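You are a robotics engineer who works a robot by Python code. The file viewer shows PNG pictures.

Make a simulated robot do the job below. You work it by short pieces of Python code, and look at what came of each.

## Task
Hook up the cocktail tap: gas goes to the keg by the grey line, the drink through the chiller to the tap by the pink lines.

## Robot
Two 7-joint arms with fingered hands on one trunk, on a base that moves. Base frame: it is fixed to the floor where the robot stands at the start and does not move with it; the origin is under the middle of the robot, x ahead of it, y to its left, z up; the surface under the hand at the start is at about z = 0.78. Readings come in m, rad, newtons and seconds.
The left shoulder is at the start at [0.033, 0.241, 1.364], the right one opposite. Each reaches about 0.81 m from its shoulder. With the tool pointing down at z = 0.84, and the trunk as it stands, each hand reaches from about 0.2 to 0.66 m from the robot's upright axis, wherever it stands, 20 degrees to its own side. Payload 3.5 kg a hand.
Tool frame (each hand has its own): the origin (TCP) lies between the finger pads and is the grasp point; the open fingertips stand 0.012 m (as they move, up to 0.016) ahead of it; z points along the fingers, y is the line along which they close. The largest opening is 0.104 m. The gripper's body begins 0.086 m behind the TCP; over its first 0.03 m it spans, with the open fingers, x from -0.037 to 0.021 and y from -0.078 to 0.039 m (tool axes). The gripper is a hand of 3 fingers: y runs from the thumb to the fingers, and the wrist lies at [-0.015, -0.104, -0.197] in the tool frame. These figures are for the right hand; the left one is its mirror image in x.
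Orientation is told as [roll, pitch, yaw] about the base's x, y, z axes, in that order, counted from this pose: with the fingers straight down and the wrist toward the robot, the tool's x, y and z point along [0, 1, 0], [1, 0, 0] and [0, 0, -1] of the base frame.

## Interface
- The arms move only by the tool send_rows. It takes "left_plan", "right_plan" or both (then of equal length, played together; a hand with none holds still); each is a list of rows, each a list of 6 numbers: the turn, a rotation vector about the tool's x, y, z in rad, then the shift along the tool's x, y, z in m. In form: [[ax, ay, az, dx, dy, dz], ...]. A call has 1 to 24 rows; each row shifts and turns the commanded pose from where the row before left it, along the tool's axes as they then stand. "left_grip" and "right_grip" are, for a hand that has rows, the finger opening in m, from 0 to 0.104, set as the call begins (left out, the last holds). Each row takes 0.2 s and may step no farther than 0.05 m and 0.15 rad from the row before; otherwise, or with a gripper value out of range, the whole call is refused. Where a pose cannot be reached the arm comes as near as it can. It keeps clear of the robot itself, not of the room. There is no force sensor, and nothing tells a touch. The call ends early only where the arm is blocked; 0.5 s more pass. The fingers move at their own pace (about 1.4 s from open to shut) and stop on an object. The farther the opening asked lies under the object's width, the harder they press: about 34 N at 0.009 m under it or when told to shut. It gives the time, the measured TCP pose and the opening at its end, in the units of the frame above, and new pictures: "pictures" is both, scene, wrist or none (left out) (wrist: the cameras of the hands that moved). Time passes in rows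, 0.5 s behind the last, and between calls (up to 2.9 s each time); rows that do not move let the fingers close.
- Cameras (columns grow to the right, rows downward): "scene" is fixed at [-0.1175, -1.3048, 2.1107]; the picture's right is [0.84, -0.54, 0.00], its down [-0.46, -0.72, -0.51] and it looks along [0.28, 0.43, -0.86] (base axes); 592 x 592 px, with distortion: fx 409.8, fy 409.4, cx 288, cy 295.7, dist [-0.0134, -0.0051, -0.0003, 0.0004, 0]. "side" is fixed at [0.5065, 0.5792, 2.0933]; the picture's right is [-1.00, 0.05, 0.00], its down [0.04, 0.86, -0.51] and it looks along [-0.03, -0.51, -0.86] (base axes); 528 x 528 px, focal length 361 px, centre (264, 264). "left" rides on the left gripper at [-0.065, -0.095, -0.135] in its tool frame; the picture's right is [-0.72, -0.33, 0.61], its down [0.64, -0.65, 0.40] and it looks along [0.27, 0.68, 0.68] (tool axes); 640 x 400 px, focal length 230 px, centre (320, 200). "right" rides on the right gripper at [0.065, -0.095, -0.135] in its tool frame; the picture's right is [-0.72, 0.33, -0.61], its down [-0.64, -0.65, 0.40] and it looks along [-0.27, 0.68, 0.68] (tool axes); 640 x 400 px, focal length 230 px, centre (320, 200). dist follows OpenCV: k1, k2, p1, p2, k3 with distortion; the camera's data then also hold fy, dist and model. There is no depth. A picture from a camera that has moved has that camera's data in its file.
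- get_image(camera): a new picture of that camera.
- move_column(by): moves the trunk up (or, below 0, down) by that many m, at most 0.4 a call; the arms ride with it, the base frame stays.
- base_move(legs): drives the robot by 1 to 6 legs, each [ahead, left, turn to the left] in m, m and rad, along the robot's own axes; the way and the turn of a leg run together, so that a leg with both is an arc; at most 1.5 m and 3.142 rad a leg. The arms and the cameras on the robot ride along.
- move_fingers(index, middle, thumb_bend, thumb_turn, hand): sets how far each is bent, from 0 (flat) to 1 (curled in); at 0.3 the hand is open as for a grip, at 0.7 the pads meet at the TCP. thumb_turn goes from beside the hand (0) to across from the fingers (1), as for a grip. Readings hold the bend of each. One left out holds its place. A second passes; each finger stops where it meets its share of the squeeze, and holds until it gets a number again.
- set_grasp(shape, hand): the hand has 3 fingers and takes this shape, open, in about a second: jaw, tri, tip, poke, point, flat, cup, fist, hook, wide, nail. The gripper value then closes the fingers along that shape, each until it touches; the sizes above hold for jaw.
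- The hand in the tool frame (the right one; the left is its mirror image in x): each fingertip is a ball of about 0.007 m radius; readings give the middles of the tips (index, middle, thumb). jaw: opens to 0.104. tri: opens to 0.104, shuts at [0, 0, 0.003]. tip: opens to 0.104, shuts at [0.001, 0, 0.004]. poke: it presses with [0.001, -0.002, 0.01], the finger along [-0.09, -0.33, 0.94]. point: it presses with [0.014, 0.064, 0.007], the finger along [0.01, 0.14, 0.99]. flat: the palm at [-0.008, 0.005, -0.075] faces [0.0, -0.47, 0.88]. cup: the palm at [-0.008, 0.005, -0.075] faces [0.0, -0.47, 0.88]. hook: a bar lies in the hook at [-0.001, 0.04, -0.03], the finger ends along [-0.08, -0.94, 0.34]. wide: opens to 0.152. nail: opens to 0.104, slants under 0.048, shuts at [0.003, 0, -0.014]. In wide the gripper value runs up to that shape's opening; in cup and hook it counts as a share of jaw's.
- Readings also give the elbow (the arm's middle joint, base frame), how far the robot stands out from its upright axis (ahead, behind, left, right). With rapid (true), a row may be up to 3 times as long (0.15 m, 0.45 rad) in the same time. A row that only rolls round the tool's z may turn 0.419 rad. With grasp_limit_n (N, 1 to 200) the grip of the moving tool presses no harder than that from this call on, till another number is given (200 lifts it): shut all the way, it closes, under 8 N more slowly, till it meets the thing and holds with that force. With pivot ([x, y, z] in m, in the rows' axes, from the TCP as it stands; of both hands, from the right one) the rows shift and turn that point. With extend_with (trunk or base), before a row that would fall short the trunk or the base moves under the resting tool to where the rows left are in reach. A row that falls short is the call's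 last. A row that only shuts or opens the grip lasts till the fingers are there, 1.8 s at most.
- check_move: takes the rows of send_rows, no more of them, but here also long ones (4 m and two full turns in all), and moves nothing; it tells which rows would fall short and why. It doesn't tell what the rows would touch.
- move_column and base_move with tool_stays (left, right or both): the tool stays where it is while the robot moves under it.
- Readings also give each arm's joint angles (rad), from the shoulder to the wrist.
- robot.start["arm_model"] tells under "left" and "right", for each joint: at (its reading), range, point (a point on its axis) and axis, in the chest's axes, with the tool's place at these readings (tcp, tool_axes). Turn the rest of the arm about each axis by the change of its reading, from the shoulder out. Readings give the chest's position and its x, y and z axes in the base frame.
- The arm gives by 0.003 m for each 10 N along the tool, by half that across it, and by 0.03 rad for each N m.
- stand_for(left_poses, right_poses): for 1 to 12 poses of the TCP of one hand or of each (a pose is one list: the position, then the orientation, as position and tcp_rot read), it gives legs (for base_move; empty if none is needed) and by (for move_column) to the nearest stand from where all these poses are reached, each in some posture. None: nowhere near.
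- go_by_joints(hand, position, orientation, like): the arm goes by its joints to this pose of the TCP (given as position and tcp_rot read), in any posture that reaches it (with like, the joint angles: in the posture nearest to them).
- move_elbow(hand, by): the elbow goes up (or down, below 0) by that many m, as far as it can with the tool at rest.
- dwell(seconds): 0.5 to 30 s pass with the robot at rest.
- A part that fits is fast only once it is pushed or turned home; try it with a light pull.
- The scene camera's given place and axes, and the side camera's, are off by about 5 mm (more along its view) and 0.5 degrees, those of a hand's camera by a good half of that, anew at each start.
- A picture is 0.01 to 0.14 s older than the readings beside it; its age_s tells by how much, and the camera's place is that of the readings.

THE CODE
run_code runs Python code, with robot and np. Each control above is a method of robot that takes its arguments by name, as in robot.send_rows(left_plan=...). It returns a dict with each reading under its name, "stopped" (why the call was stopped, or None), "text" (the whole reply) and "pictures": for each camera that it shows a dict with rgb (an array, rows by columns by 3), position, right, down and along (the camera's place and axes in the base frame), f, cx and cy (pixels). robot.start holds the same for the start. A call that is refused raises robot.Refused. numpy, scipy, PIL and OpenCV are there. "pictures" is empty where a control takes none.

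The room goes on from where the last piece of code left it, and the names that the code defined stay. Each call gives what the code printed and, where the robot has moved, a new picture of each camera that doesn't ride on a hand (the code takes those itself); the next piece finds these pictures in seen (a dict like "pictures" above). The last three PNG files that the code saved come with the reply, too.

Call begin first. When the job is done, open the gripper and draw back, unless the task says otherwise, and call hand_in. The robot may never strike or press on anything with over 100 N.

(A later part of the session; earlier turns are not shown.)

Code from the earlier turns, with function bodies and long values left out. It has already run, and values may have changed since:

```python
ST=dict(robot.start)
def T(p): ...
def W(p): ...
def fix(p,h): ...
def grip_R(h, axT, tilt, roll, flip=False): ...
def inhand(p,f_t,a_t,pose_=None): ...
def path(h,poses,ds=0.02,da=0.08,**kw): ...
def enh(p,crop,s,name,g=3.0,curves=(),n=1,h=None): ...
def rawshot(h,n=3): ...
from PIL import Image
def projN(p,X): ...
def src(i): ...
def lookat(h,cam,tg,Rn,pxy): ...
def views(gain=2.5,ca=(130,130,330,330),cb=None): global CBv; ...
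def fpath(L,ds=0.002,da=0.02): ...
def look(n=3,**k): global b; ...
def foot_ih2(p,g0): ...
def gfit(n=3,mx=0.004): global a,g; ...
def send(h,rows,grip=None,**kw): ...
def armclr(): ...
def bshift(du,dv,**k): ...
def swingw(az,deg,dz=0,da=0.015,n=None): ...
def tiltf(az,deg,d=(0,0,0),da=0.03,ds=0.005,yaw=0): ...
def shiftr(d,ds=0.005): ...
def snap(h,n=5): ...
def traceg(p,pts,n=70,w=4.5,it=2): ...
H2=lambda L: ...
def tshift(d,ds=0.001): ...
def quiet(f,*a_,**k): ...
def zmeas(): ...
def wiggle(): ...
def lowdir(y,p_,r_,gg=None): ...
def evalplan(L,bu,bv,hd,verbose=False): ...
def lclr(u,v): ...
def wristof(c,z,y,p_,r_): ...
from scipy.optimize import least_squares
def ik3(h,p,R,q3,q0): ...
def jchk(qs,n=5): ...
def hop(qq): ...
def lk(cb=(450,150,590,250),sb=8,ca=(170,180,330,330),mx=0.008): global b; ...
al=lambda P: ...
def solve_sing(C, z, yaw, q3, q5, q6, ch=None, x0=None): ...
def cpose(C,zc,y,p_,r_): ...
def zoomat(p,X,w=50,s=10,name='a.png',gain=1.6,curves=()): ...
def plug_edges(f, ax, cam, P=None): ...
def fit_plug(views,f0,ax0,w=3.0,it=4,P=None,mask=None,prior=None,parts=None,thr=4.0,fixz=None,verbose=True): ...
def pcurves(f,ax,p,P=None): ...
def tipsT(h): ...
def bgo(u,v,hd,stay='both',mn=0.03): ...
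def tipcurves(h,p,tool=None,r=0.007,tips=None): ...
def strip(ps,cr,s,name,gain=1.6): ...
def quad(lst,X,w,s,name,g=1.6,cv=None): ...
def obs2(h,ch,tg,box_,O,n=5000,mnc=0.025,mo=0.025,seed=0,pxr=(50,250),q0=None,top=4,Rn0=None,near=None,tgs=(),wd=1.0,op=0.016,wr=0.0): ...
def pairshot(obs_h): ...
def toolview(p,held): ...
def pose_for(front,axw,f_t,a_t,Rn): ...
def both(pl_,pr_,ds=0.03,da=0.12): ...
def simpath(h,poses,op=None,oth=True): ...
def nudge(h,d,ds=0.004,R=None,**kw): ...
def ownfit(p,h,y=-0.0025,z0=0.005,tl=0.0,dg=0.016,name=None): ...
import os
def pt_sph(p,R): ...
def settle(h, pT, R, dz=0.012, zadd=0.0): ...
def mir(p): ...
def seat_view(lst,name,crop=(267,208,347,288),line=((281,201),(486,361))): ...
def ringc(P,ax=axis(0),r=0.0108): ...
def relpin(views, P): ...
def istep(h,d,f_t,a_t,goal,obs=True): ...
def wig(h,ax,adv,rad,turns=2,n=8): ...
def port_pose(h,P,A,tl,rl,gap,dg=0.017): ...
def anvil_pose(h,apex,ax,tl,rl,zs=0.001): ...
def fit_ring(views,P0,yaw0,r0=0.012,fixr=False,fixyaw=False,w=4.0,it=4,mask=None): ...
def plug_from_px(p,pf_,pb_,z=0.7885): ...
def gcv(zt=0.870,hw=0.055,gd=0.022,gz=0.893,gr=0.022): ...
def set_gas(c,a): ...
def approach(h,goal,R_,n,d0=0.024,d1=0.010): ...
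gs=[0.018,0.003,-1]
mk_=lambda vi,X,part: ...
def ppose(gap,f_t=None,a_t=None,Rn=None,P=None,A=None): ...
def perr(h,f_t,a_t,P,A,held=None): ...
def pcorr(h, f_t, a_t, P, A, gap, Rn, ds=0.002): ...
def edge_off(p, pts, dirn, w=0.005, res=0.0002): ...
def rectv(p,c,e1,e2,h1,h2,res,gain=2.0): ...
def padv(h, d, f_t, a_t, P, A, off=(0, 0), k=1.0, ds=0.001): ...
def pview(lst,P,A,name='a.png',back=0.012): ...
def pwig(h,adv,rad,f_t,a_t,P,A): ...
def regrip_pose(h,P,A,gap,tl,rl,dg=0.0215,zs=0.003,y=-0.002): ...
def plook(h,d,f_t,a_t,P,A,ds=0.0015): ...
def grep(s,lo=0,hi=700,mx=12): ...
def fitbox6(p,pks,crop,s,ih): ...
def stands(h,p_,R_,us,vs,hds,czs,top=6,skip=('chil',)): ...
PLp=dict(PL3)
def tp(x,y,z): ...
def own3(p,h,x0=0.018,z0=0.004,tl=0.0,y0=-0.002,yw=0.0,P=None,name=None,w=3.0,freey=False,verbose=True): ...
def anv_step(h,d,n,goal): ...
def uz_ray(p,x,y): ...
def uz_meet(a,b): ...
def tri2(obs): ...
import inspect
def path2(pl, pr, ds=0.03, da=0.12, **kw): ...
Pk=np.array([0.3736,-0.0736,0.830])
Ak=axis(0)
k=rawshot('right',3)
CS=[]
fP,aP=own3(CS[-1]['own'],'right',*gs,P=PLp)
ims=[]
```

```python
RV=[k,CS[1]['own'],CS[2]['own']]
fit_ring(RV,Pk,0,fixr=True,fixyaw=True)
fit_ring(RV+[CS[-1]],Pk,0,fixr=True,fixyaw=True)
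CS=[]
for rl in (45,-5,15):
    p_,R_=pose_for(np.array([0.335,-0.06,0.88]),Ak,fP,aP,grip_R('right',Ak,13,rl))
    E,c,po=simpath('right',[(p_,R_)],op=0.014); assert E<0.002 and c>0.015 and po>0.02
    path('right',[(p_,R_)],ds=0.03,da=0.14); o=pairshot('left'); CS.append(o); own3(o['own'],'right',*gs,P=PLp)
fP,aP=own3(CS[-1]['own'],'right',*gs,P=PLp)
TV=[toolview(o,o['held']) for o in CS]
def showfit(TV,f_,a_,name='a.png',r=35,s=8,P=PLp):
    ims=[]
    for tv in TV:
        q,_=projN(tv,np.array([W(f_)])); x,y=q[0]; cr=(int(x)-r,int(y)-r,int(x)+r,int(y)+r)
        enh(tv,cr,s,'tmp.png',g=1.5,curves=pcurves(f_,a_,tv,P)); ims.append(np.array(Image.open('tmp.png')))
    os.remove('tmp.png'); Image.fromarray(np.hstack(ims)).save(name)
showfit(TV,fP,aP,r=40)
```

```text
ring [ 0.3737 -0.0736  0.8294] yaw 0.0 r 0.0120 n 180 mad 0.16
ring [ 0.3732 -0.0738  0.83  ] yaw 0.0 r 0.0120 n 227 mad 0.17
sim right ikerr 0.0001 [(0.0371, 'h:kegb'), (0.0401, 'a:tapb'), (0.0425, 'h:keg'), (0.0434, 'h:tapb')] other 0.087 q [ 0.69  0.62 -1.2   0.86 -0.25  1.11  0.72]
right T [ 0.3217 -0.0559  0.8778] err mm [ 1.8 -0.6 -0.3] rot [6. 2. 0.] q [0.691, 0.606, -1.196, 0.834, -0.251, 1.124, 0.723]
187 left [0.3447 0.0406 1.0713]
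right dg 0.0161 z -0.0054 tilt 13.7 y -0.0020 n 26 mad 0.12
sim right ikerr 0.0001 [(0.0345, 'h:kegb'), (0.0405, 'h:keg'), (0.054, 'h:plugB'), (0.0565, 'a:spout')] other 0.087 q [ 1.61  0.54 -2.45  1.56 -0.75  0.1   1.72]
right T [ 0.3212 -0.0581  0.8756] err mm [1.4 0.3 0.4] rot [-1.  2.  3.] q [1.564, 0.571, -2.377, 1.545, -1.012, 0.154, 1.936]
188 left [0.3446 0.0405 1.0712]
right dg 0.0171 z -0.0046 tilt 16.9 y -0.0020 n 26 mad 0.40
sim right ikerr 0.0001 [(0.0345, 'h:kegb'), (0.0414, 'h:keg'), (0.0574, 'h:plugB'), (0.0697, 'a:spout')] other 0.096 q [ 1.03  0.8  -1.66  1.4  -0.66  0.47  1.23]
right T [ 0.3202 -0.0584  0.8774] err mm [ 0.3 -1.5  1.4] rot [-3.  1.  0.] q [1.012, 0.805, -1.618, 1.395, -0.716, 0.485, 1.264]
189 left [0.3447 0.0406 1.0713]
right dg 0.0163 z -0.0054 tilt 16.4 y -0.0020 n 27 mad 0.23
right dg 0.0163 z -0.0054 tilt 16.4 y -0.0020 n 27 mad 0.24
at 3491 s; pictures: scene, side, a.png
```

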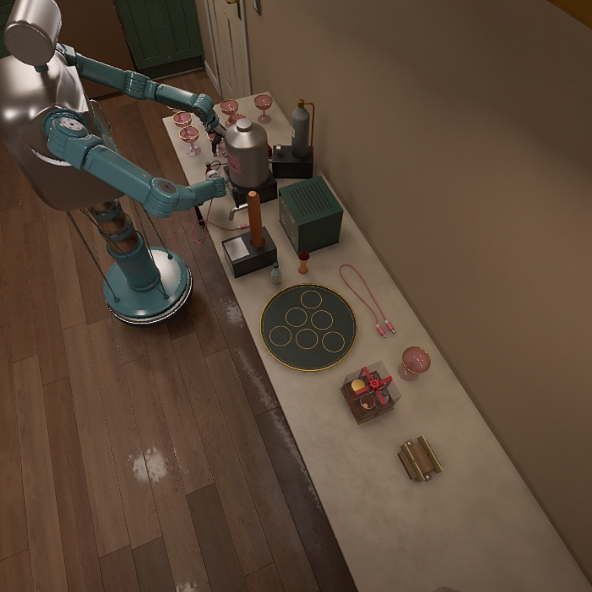

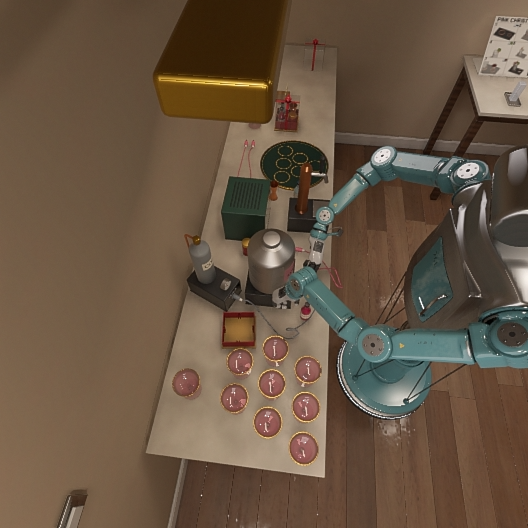

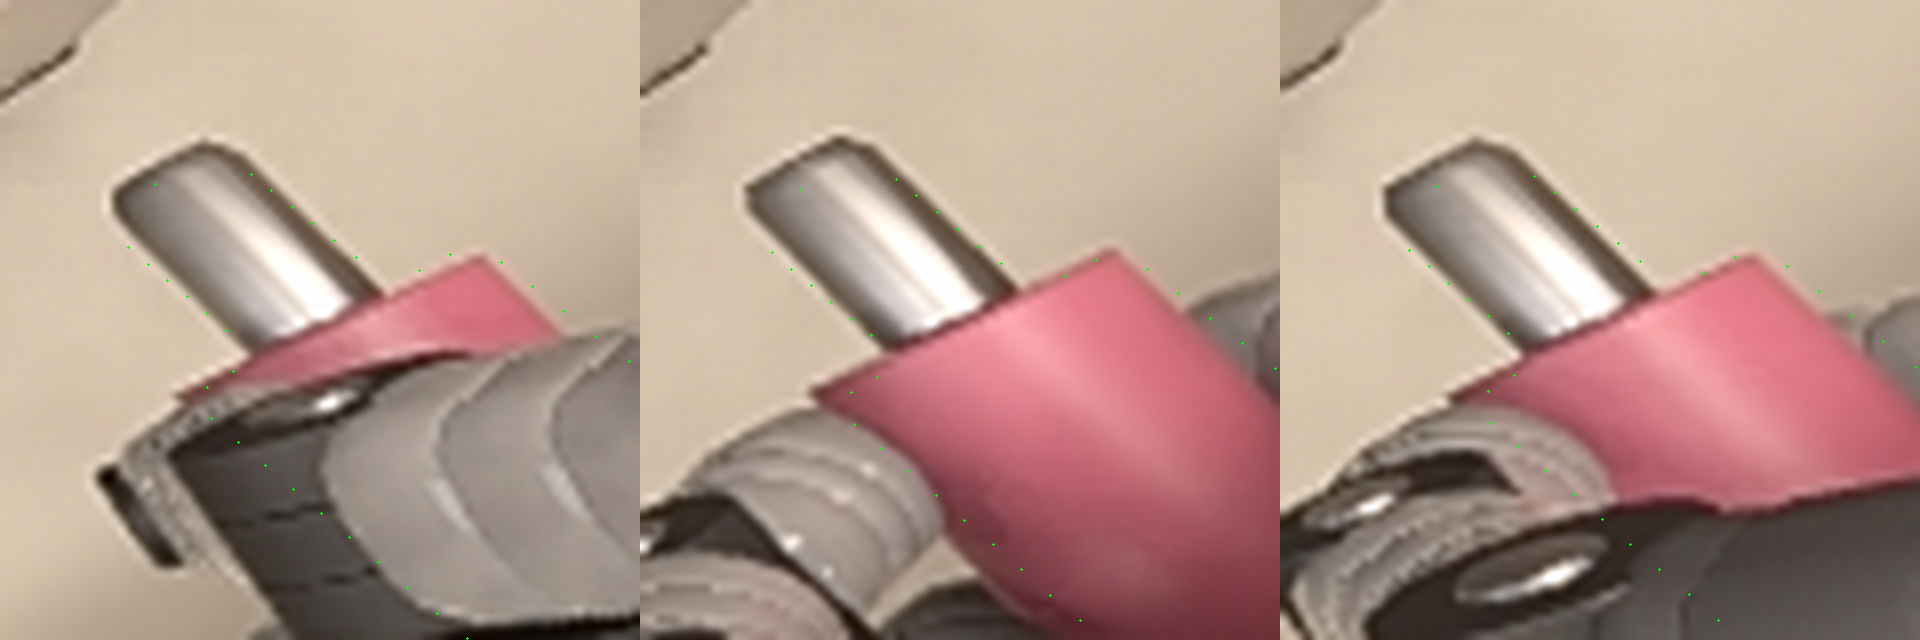

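```python
print(PLp)
def mk_mask(f_,a_,lim=-0.004):
    return lambda vi,X,part: (part in('boot','end','rear')) or (part=='bar' and (X-f_)@a_<lim)
for r_ in (0.004,0.0036):
    PP=dict(PLp); 
    for kk in PP:
        if abs(PP[kk]-0.004)<1e-6: PP[kk]=r_
    f1,a1=fit_plug(TV,fP,aP,P=PP,mask=mk_mask(fP,aP),prior=(0.005,0.2))
    print(f1+0.0148*a1,a1)
showfit(TV,f1,a1,r=40,P=PP)
```

```text
{'pin': 0.0148, 'rp': 0.004, 'rb': 0.0087, 'lb': 0.03, 'lc': 0.0102}
plug front [-0.0164 -0.0017 -0.0004] yaw -176.6 el 14.5 n 64 mad 0.39
[-0.0307 -0.0026  0.0033] [-0.9662 -0.0579  0.2511]
plug front [-0.0164 -0.0018 -0.0003] yaw -174.7 el 15.0 n 64 mad 0.46
[-0.0306 -0.0031  0.0035] [-0.9618 -0.0894  0.2586]
at 3491 s; pictures: a.png
```

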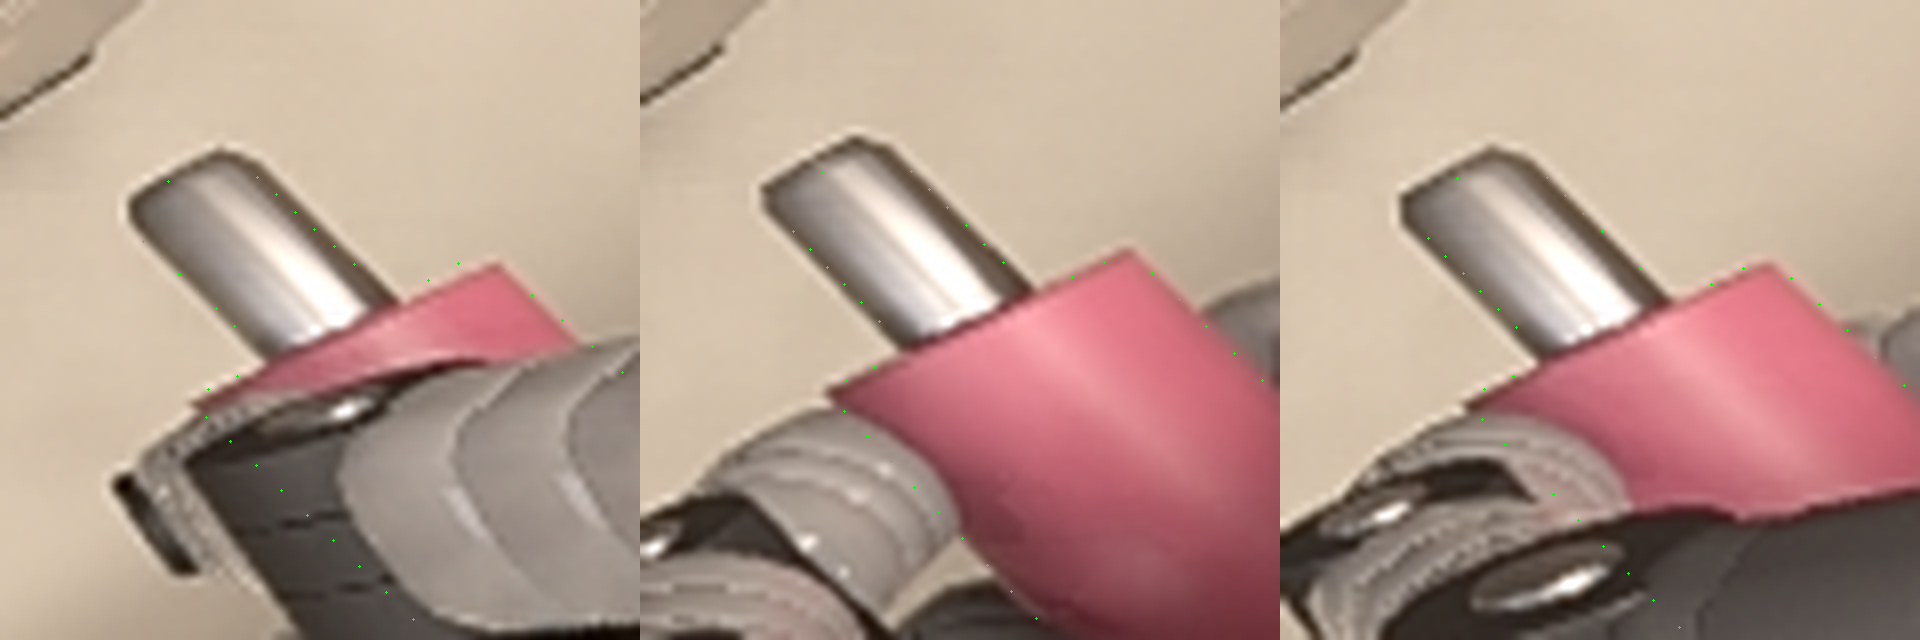

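```python
fP=np.array([-0.0164,-0.00175,-0.0004]); aP=np.array([-0.964,-0.07,0.258]); aP/=np.linalg.norm(aP)
Pk=np.array([0.3735,-0.0737,0.8298]); RnK=grip_R('right',Ak,15,12)
p_,R_=pose_for(Pk-0.034*Ak,Ak,fP,aP,RnK)
E,c,po=simpath('right',[(p_,R_)],op=0.014); assert E<0.002 and c>0.015 and po>0.02
path('right',[(p_,R_)],ds=0.015); perr('right',fP,aP,Pk,Ak)
pcorr('right',fP,aP,Pk,Ak,0.022,RnK)
HS=[pairshot('left')]; perr('right',fP,aP,Pk,Ak,HS[-1]['held']); own3(HS[-1]['own'],'right',*gs,P=PLp)
def live(o,f_t,a_t,P,A,P_=PLp,name='a.png',r=40,s=10,lim=-0.004,show=True):
    # fit the pin in the observer's picture, print its offset from the port across the line of sight
    f,a=inhand(o,f_t,a_t,o['held']); msk=lambda vi,X,part:(part in('boot','end','rear')) or (part=='bar' and (X-f)@a<lim) or ((X-P)@A>-0.001)
    f2,a2=fit_plug([o],f,a,P=P_,mask=msk,prior=(0.002,0.05),verbose=False)
    v=P-T(o['position']); e1=np.cross(v,A); e1/=np.linalg.norm(e1); m=np.array([-A[1],A[0],0]); e1*=np.sign(e1@m)
    tp=f2+0.0148*a2; t0=f+0.0148*a
    print('  seen: along %.1f across %.1f (model %.1f), dir left %.2f up %.2f, ang %.1f (model %.1f)'%((tp-P)@A*1000,(tp-P)@e1*1000,(t0-P)@e1*1000,e1@m,e1[2],np.degrees(a2@e1),np.degrees(a@e1)))
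    if show:
        q,_=projN(o,np.array([W(P-0.008*A)])); x,y=q[0]
        enh(o,(int(x)-r,int(y)-r,int(x)+r,int(y)+r),s,name,g=1.5,curves=pcurves(f2,a2,o,P_)+ringc(P,A,0.012)+[[W(P-t*A) for t in np.linspace(0,0.03,16)]])
    return f2,a2
live(HS[-1],fP,aP,Pk,Ak)
```

```text
sim right ikerr 0.0000 [(0.0311, 'h:table'), (0.0323, 'h:kegb'), (0.0413, 'h:keg'), (0.0528, 'h:plugB')] other 0.123 q [ 0.92  0.69 -1.56  1.14 -0.69  0.62  1.08]
right T [ 0.3258 -0.0729  0.8261] err mm [ 2.1 -0.7  0.7] rot [-4.  0. -1.] q [0.927, 0.689, -1.564, 1.134, -0.698, 0.62, 1.086]
  tip: along -17.4 left -0.9 up 0.4 | yaw -0.1 el -0.0
right T [ 0.3344 -0.0716  0.8249] err mm [ 0.6 -0.4 -0.1] rot [-0. -3.  1.] q [0.927, 0.661, -1.545, 1.08, -0.686, 0.649, 1.065]
  tip: along -8.6 left 0.8 up -0.2 | yaw -0.0 el 0.2
190 left [0.3446 0.0407 1.0713]
  tip: along -8.7 left 0.4 up -0.5 | yaw -0.1 el 0.2
right dg 0.0166 z -0.0064 tilt 18.3 y -0.0020 n 27 mad 0.27
  seen: along -8.6 across 0.5 (model 0.6), dir left 0.90 up -0.43, ang 0.0 (model -0.1)
at 3495 s; pictures: scene, side, a.png
```

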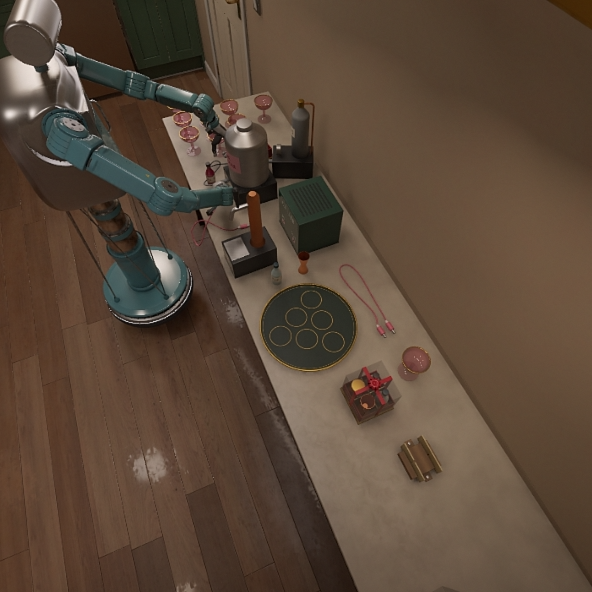

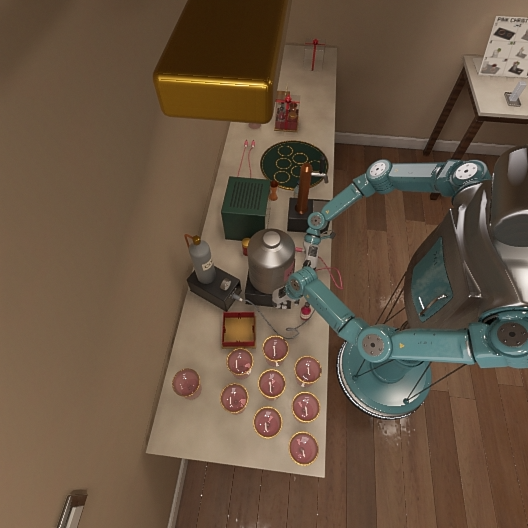

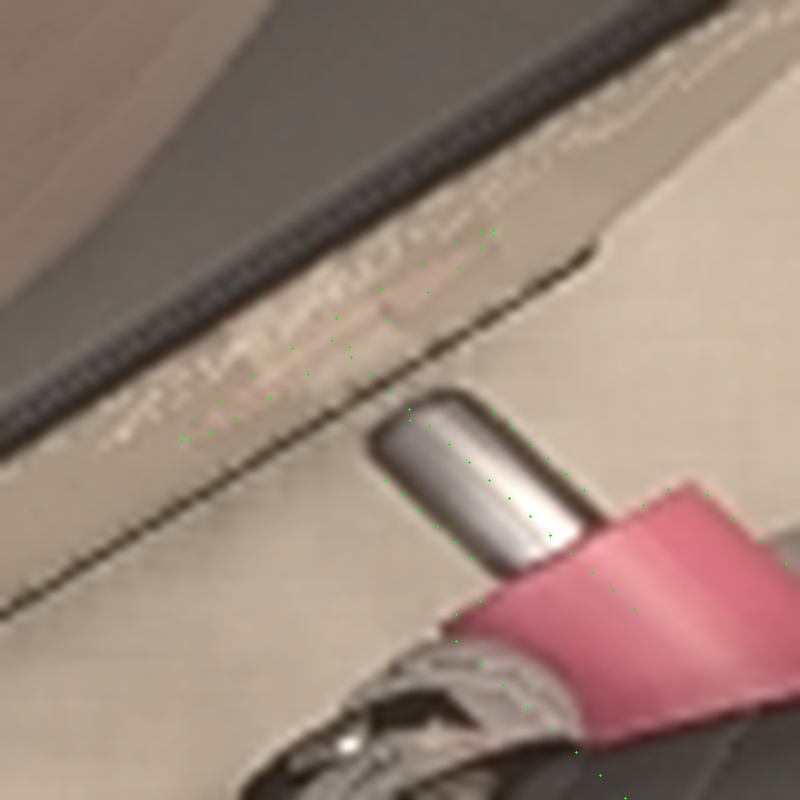

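```python
for d in (0.005,0.003,0.002):
    padv('right',d,fP,aP,Pk,Ak,k=0.8); live(HS[-1],fP,aP,Pk,Ak)
own3(HS[-1]['own'],'right',*gs,P=PLp)
```

```text
right T [ 0.3384 -0.0714  0.826 ] err mm [-0.4  0.1  0.6] rot [-0. -3.  1.] q [0.932, 0.649, -1.543, 1.056, -0.684, 0.663, 1.063]
191 left [0.3446 0.0407 1.0713]
  tip: along -4.1 left 0.4 up 0.5 | yaw -0.0 el 0.1
  lag along 0.0 0.0109 [[0.0076, 0.0099, 0.0035], [-0.0087, 0.0102, 0.0027], [0.0003, -0.0126, 0.0029]]
  seen: along -3.5 across 0.5 (model 0.2), dir left 0.90 up -0.43, ang -0.5 (model -0.1)
right T [ 0.3432 -0.0727  0.8247] err mm [ 1.4 -0.9 -0.3] rot [-0. -3.  1.] q [0.932, 0.635, -1.536, 1.026, -0.679, 0.681, 1.052]
192 left [0.3446 0.0407 1.0713]
  tip: along -0.4 left 0.1 up -0.5 | yaw 0.1 el 0.2
  lag along -0.7 0.0109 [[0.0076, 0.0099, 0.0035], [-0.0087, 0.0102, 0.0027], [0.0003, -0.0126, 0.0029]]
  seen: along -0.4 across -0.2 (model 0.3), dir left 0.90 up -0.43, ang -0.7 (model -0.0)
right T [ 0.3437 -0.074   0.8245] err mm [-0.1 -2.  -0.9] rot [-0. -3.  1.] q [0.934, 0.634, -1.536, 1.021, -0.679, 0.682, 1.052]
193 left [0.3446 0.0407 1.0713]
  tip: along 1.3 left -1.7 up -0.2 | yaw 0.0 el 0.2
  lag along -0.4 0.0109 [[0.0076, 0.0099, 0.0035], [-0.009, 0.0106, 0.0026], [-0.0009, -0.0132, 0.0015]]
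  seen: along 1.3 across -0.4 (model -1.4), dir left 0.90 up -0.43, ang -0.1 (model -0.1)
right dg 0.0167 z -0.0067 tilt 17.9 y -0.0020 n 27 mad 0.27
at 3500 s; pictures: scene, side, a.png
```

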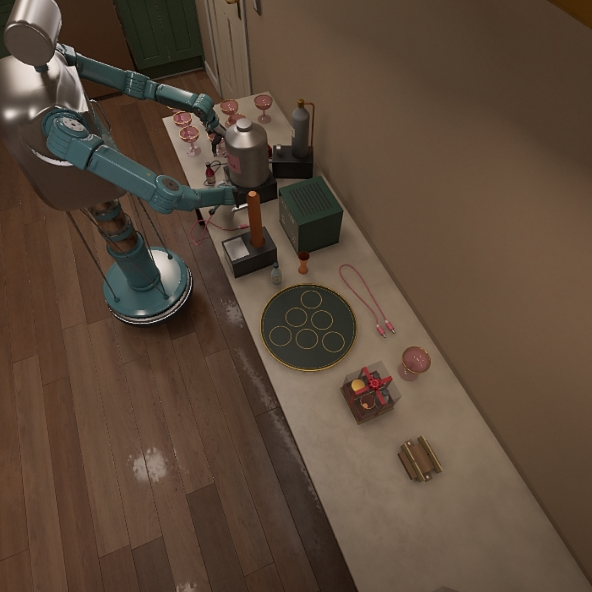

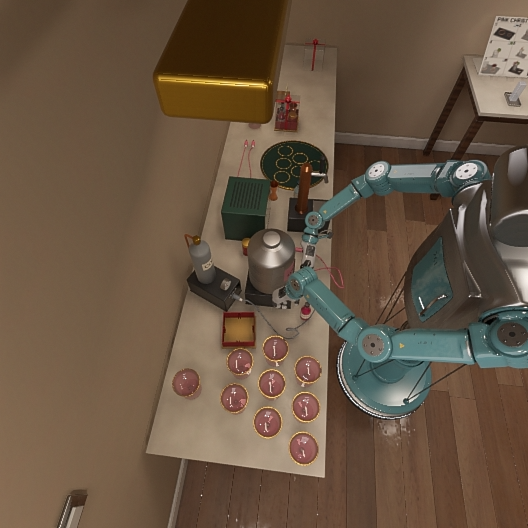

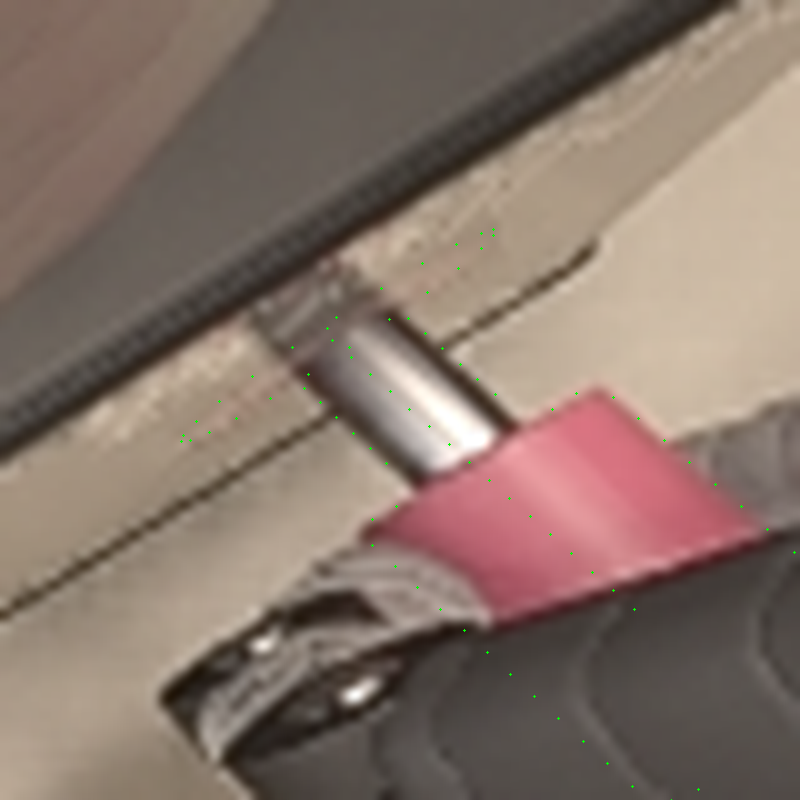

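```python
for d in (0.002,0.002):
    padv('right',d,fP,aP,Pk,Ak,k=0.7); live(HS[-1],fP,aP,Pk,Ak)
own3(HS[-1]['own'],'right',*gs,P=PLp)
```

```text
right T [ 0.3453 -0.0711  0.8262] err mm [-0.5 -0.3  0.7] rot [-0. -3. -1.] q [0.939, 0.625, -1.536, 1.009, -0.679, 0.688, 1.054]
194 left [0.3444 0.0407 1.0713]
  tip: along 2.9 left 1.1 up 0.8 | yaw -0.0 el 0.1
  lag along 0.1 0.0104 [[0.0088, 0.0104, 0.0024], [-0.0082, 0.0101, 0.0026], [-0.0001, -0.013, 0.0031]]
  seen: along 2.5 across 0.3 (model 0.6), dir left 0.90 up -0.43, ang -1.6 (model -0.1)
right T [ 0.3485 -0.0716  0.8258] err mm [ 0.7 -0.1  0.8] rot [ 1. -1.  1.] q [0.937, 0.614, -1.531, 0.988, -0.675, 0.702, 1.047]
195 left [0.3444 0.0407 1.0714]
  tip: along 5.2 left 1.1 up 0.3 | yaw 0.2 el 0.0
  lag along -0.2 0.0093 [[0.0077, 0.009, 0.0032], [-0.0078, 0.0101, 0.0046], [0.0, -0.0111, 0.003]]
  seen: along 3.1 across 0.3 (model 0.9), dir left 0.90 up -0.43, ang -1.4 (model 0.1)
right dg 0.0145 z -0.0074 tilt 20.6 y -0.0020 n 29 mad 0.67
at 3503 s; pictures: scene, side, a.png
```

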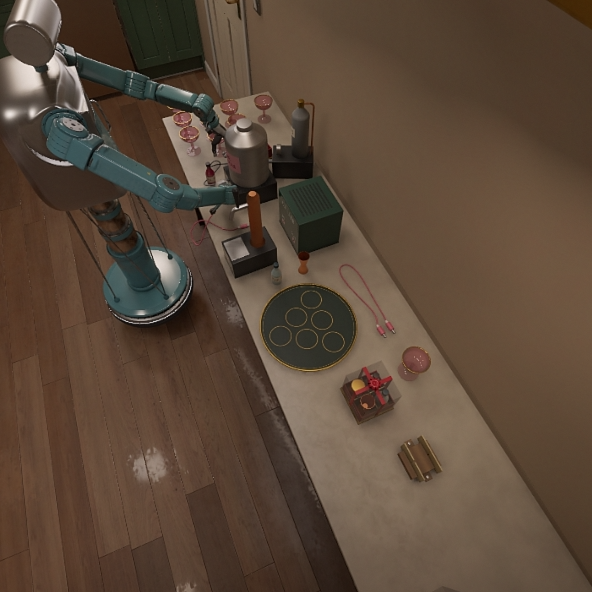

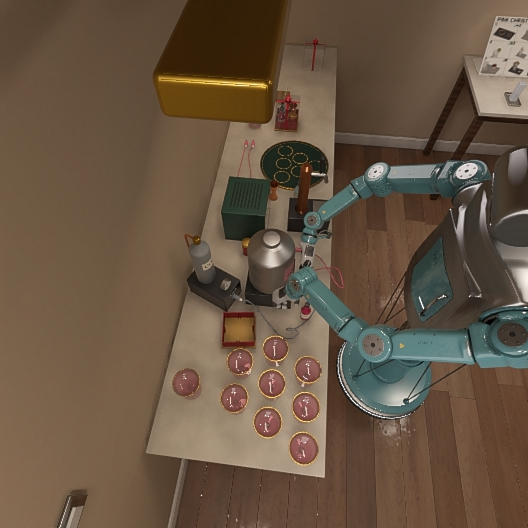

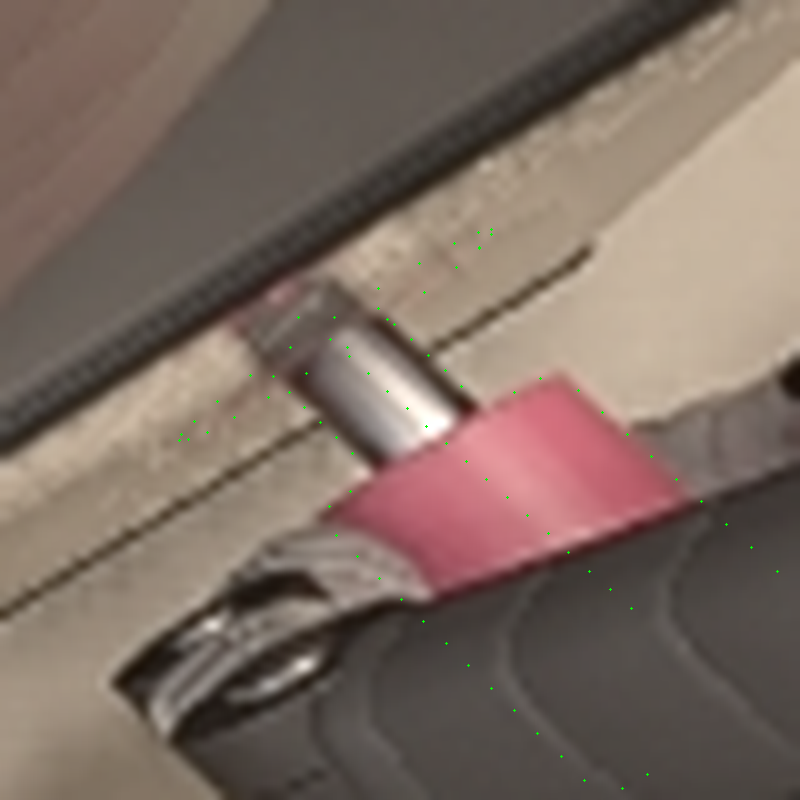

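```python
fP=np.array([0,0.0001,-0.0067])+0.0147*aP
perr('right',fP,aP,Pk,Ak,HS[-1]['held'])
padv('right',0.0,fP,aP,Pk,Ak,k=1.0); live(HS[-1],fP,aP,Pk,Ak); own3(HS[-1]['own'],'right',*gs,P=PLp)
send('right',[[0]*6],grip=0.0,grasp_limit_n=10)
pwig('right',0.003,0.0008,fP,aP,Pk,Ak); live(HS[-1],fP,aP,Pk,Ak); own3(HS[-1]['own'],'right',*gs,P=PLp,name='b.png')
```

```text
tip: along 2.3 left 1.3 up 2.2 | yaw 0.2 el 0.0
right T [ 0.3479 -0.0726  0.8238] err mm [0.1 0.2 1.1] rot [ 1. -1.  2.] q [0.932, 0.609, -1.525, 0.97, -0.672, 0.71, 1.033]
196 left [0.3444 0.0407 1.0713]
  tip: along 2.6 left -0.6 up -0.5 | yaw 0.1 el 0.1
  lag along -0.5 0.0089 [[0.0077, 0.009, 0.0032], [-0.0078, 0.0101, 0.0046], [0.0006, -0.0128, 0.003]]
  seen: along 2.8 across 0.2 (model -0.3), dir left 0.90 up -0.43, ang -0.4 (model 0.1)
right dg 0.0146 z -0.0083 tilt 18.4 y -0.0020 n 27 mad 0.29
right T [ 0.3491 -0.073   0.8212] err mm [-1.7 -0.1 -1.5] rot [-5.  2. -0.] q [0.932, 0.599, -1.522, 0.948, -0.67, 0.723, 1.028]
197 left [0.3444 0.0407 1.0714]
  tip: along 4.3 left -0.8 up -2.3 | yaw 0.0 el -0.0
  lag along 0.8 left 0.3 up 1.5 0.0078 [[0.0072, 0.0048, 0.0019], [-0.0079, 0.0061, 0.0018], [0.0001, -0.0064, 0.0006]]
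  seen: along 4.0 across 0.5 (model 0.3), dir left 0.90 up -0.43, ang 9.3 (model 0.0)
right dg 0.0155 z -0.0098 tilt 6.1 y -0.0020 n 19 mad 0.17
at 3509 s; pictures: scene, side, a.png, b.png
```

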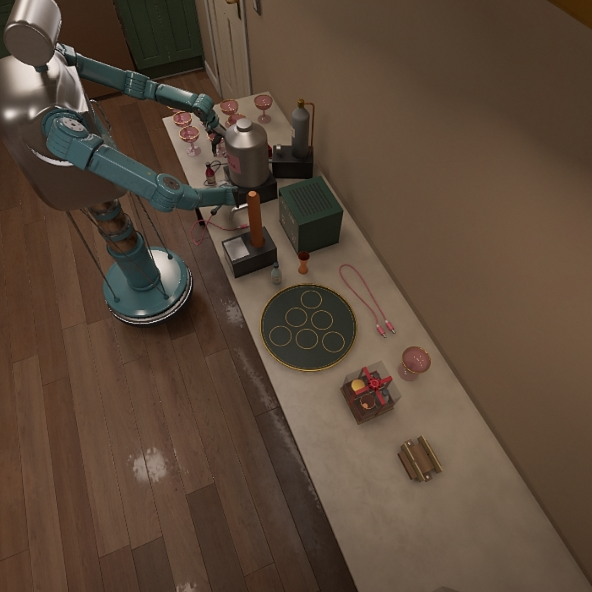

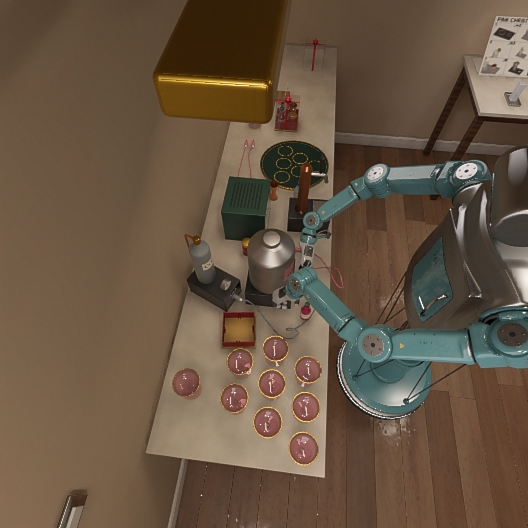

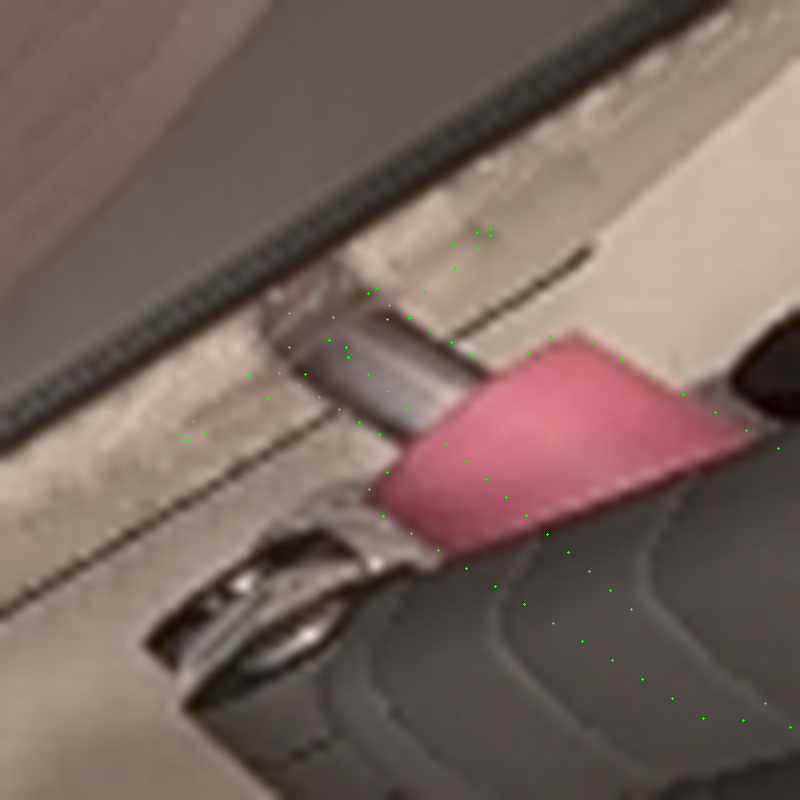

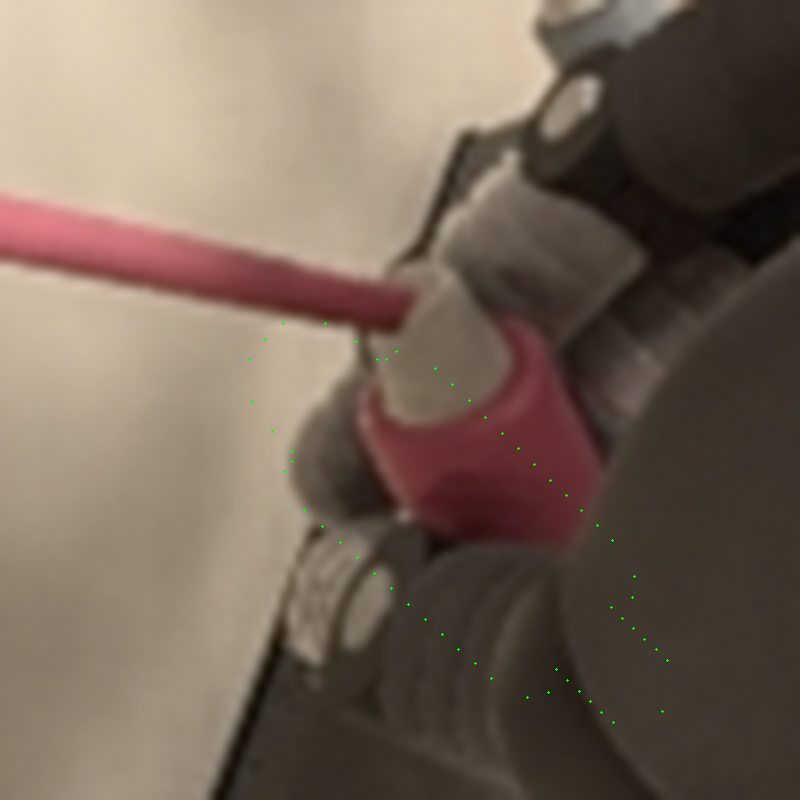

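```python
o=HS[-1]; t_,R_=o['held']
f0=Pk-0.0115*Ak+[0,-0.001,0.004]; a0=np.array([np.cos(0.35),0.05,-np.sin(0.35)]); a0/=np.linalg.norm(a0)
ownw=dict(o['own'])
def msk(vi,X,part):
    s=(X-f0)@a0
    if vi==0: return part in('boot','end','rear') or (part=='bar' and s<-0.006) or (X-Pk)@Ak>-0.001
    return not(part in('boot','end','rear') or (part=='bar' and s<-0.018))
for i in range(2):
    f0,a0=fit_plug([o,ownw],f0,a0,P=PLp,mask=msk,w=5.0 if i==0 else 3,prior=(0.01,0.3))
print('tip',((f0+0.0148*a0-Pk)*1000).round(1)); c_t=R_.T@(W(f0-0.015*a0)-t_); print('centre in tool',c_t,R_.T@W(a0))
showfit([o,ownw],f0-0.0*a0,a0,r=45)
```

```text
plug front [ 0.3603 -0.0759  0.8303] yaw -4.1 el -26.3 n 36 mad 0.27
plug front [ 0.3604 -0.0756  0.831 ] yaw -3.1 el -25.4 n 37 mad 0.21
tip [ 0.2 -2.6 -5.1]
centre in tool [-0.0012  0.002  -0.0165] [-0.7537 -0.2011  0.6257]
at 3509 s; pictures: a.png
```

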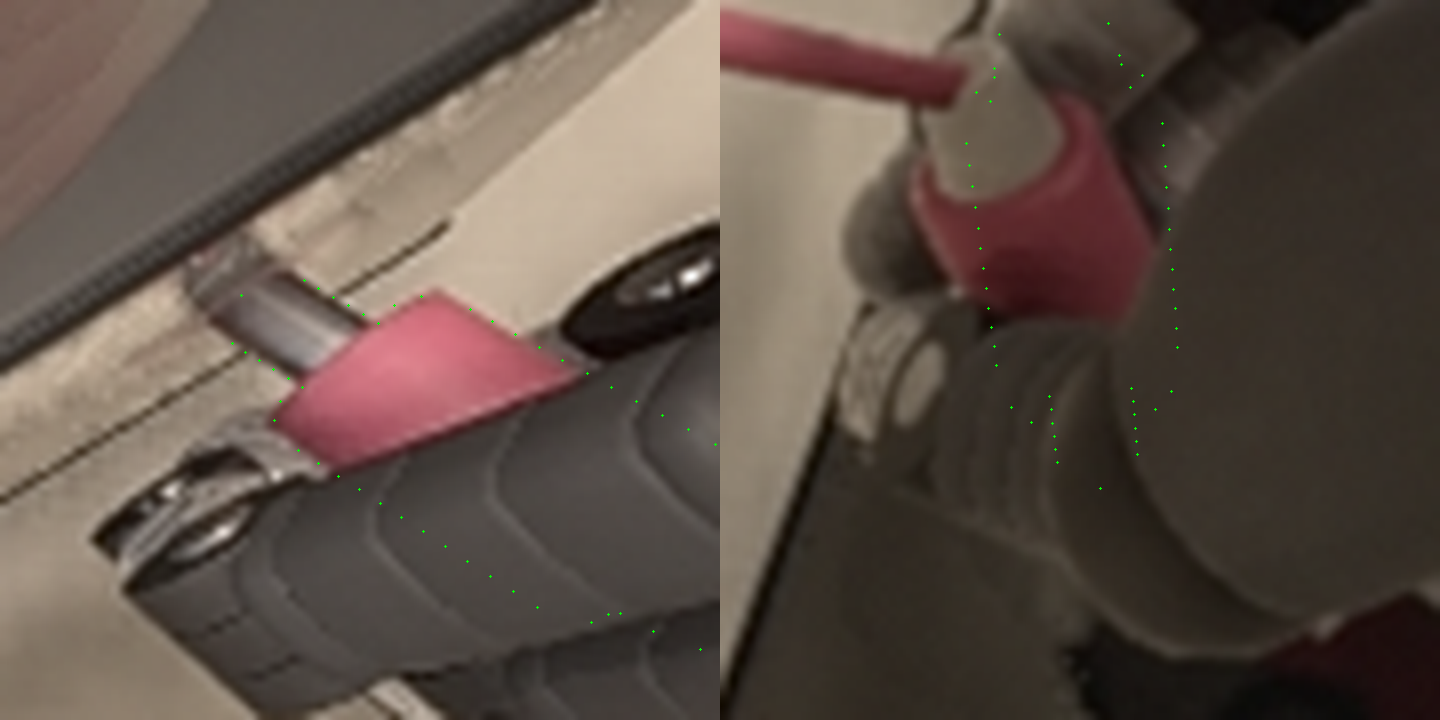

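```python
def rs_(x):
    tip=Pk+x[:3]; a=np.array([1,x[3],x[4]]); a/=np.linalg.norm(a)
    q,_=projN(ownw,np.array([W(tip-0.055*a),W(tip-0.0448*a)]))
    q2,_=projN(o,np.array([W(tip-0.0148*a),W(tip-0.005*a)])); q3,_=projN(o,np.array([W(f0),W(f0+0.0098*a0)]))
    return np.r_[(q-[[311.9,216.9],[316.3,228.1]]).ravel(),(q2-q3).ravel(),x[1:3]*500]
s_=least_squares(rs_,[0.002,0,0,0,-0.3],x_scale=[1e-3]*3+[0.03]*2); x=s_.x; print(x,s_.fun.round(1))
a0=np.array([1,x[3],x[4]]); a0/=np.linalg.norm(a0); f0=Pk+x[:3]-0.0148*a0
f0,a0=fit_plug([o,ownw],f0,a0,P=PLp,mask=msk,w=2.0,prior=(0.003,0.1))
print('tip',((f0+0.0148*a0-Pk)*1000).round(1)); c_t=R_.T@(W(f0-0.015*a0)-t_); print('centre in tool',c_t,R_.T@W(a0))
showfit([o,ownw],f0,a0,r=45)
```

```text
[ 0.0007  0.0004 -0.0016  0.1759 -0.2897] [-0.2  0.2  0.  -0.7  1.2 -0.6 -1.2 -0.1  0.2 -0.8]
plug front [ 0.362  -0.0753  0.8311] yaw 4.9 el -13.6 n 40 mad 0.35
tip [ 2.9 -0.4 -2.1]
centre in tool [-0.0011 -0.0004 -0.0141] [-0.8714 -0.0366  0.4891]
at 3509 s; pictures: a.png
```

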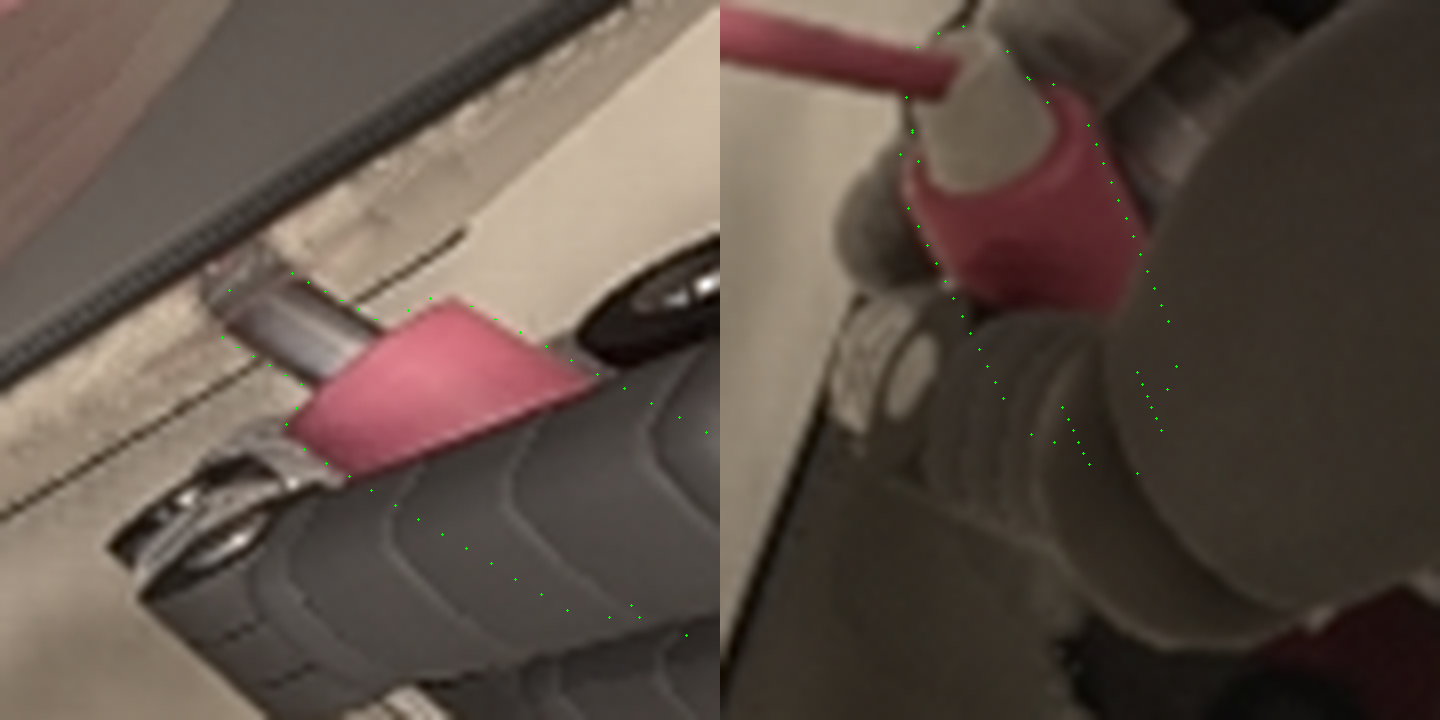

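```python
def both(f0,a0,w=3.0,show=True,pri=(0.004,0.15)):
    o=HS[-1]; ow=o['own']; t_,R_=o['held']
    def msk(vi,X,part):
        s=(X-f0)@a0
        if vi==0: return part in('boot','end','rear') or (part=='bar' and s<-0.005) or (X-PP_)@Ak>-0.001
        return not(part in('boot','end','rear') or (part=='bar' and s<-0.018))
    f,a=fit_plug([o,ow],f0,a0,P=PLp,mask=msk,w=w,prior=pri)
    print('tip',((f+0.0148*a-PP_)*1000).round(1),'centre in tool',(R_.T@(W(f-0.015*a)-t_)).round(4),(R_.T@W(a)).round(3),ST[HH+'_opening'],ST[HH+'_fingertips'])
    if show: showfit([o,ow],f,a,r=45)
    return f,a
PP_=Pk; HH='right'
send('right',[[0]*6]*2,grip=0.0088,grasp_limit_n=3)
HS.append(pairshot('left'))
a0=np.array([1,0.04,-0.08]); a0/=np.linalg.norm(a0); f0=Pk+0.002*Ak-0.0148*a0
f0,a0=both(f0,a0,w=4)
```

```text
198 left [0.3446 0.0407 1.0712]
plug front [ 0.3617 -0.0752  0.8316] yaw 4.0 el -12.2 n 41 mad 0.23
tip [ 2.6 -0.5 -1.4] centre in tool [ 0.0001  0.0003 -0.0132] [-0.883 -0.046  0.467] 0.0088 [[0.0068, 0.0049, 0.0019], [-0.0084, 0.0079, 0.0033], [-0.0003, -0.009, 0.0016]]
at 3510 s; pictures: scene, side, a.png
```

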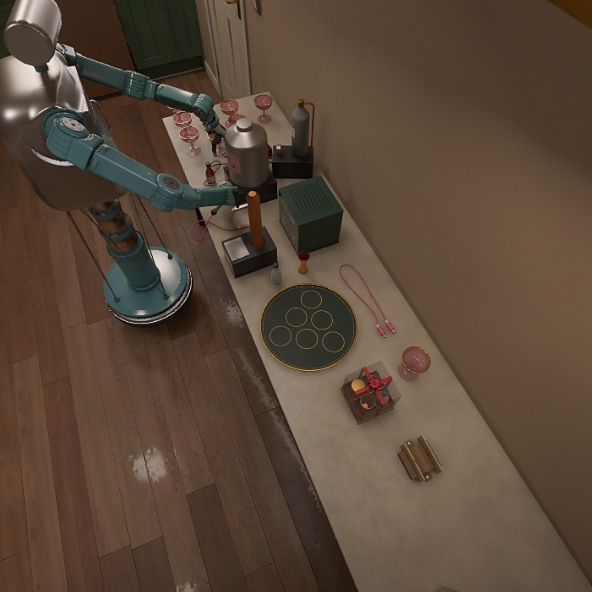

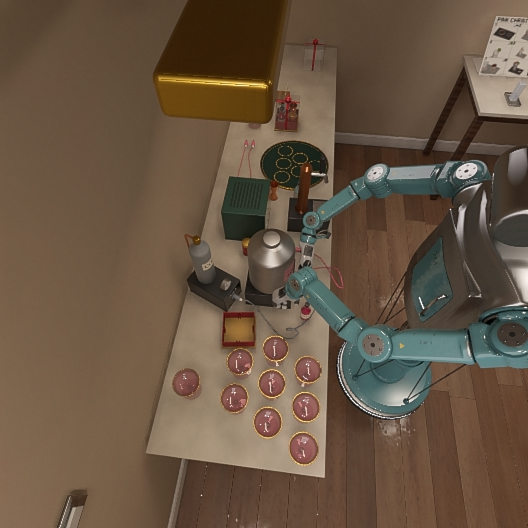

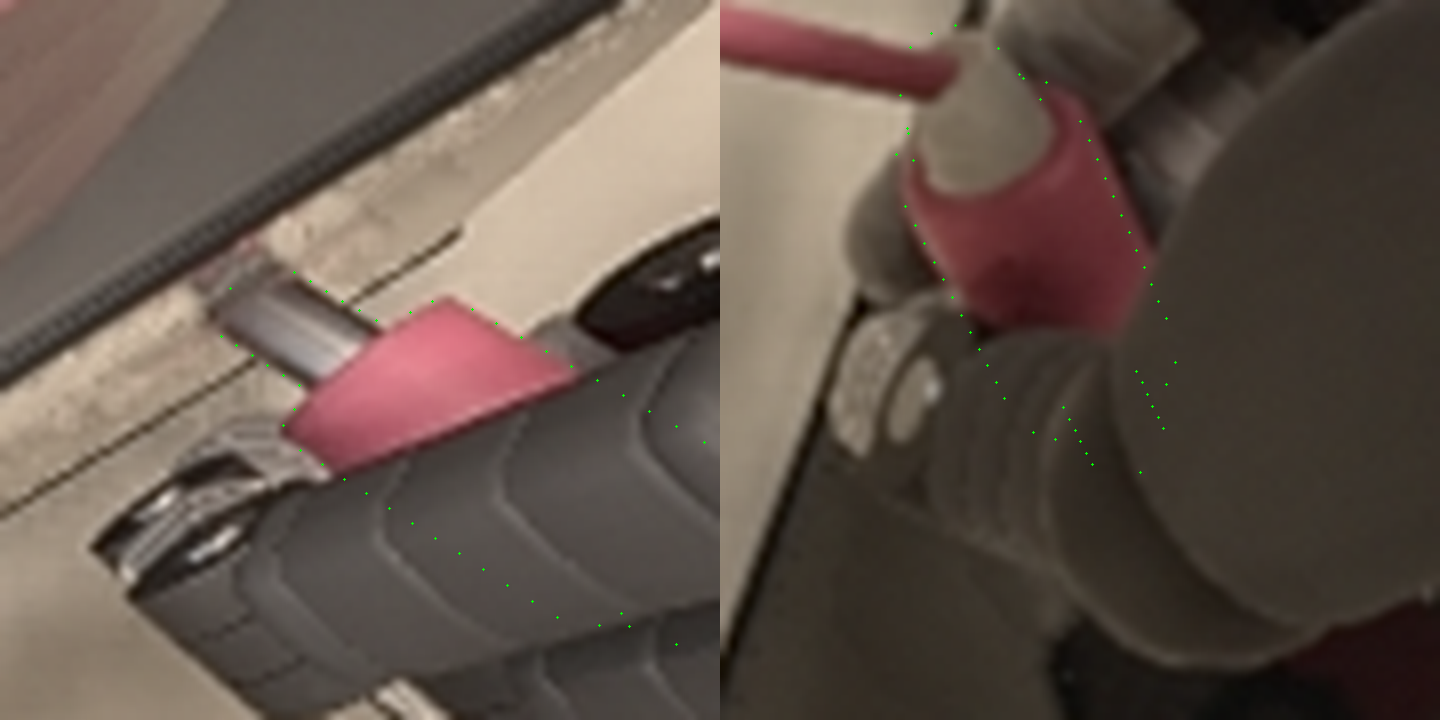

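```python
send('right',[[0]*6]*2,grip=0.0122,grasp_limit_n=3)
HS.append(pairshot('left'))
a0=np.array([1,0.04,-0.1]); a0/=np.linalg.norm(a0); f0=Pk+0.002*Ak-0.0148*a0
f0,a0=both(f0,a0,w=4)
```

```text
199 left [0.3447 0.0406 1.0712]
plug front [ 0.3615 -0.0753  0.8315] yaw 3.5 el -13.8 n 41 mad 0.23
tip [ 2.4 -0.7 -1.8] centre in tool [ 0.      0.0008 -0.0136] [-0.871 -0.059  0.488] 0.0125 [[0.0072, 0.0072, 0.001], [-0.0084, 0.0081, 0.0017], [-0.0003, -0.0088, 0.0013]]
at 3511 s; pictures: scene, side, a.png
```

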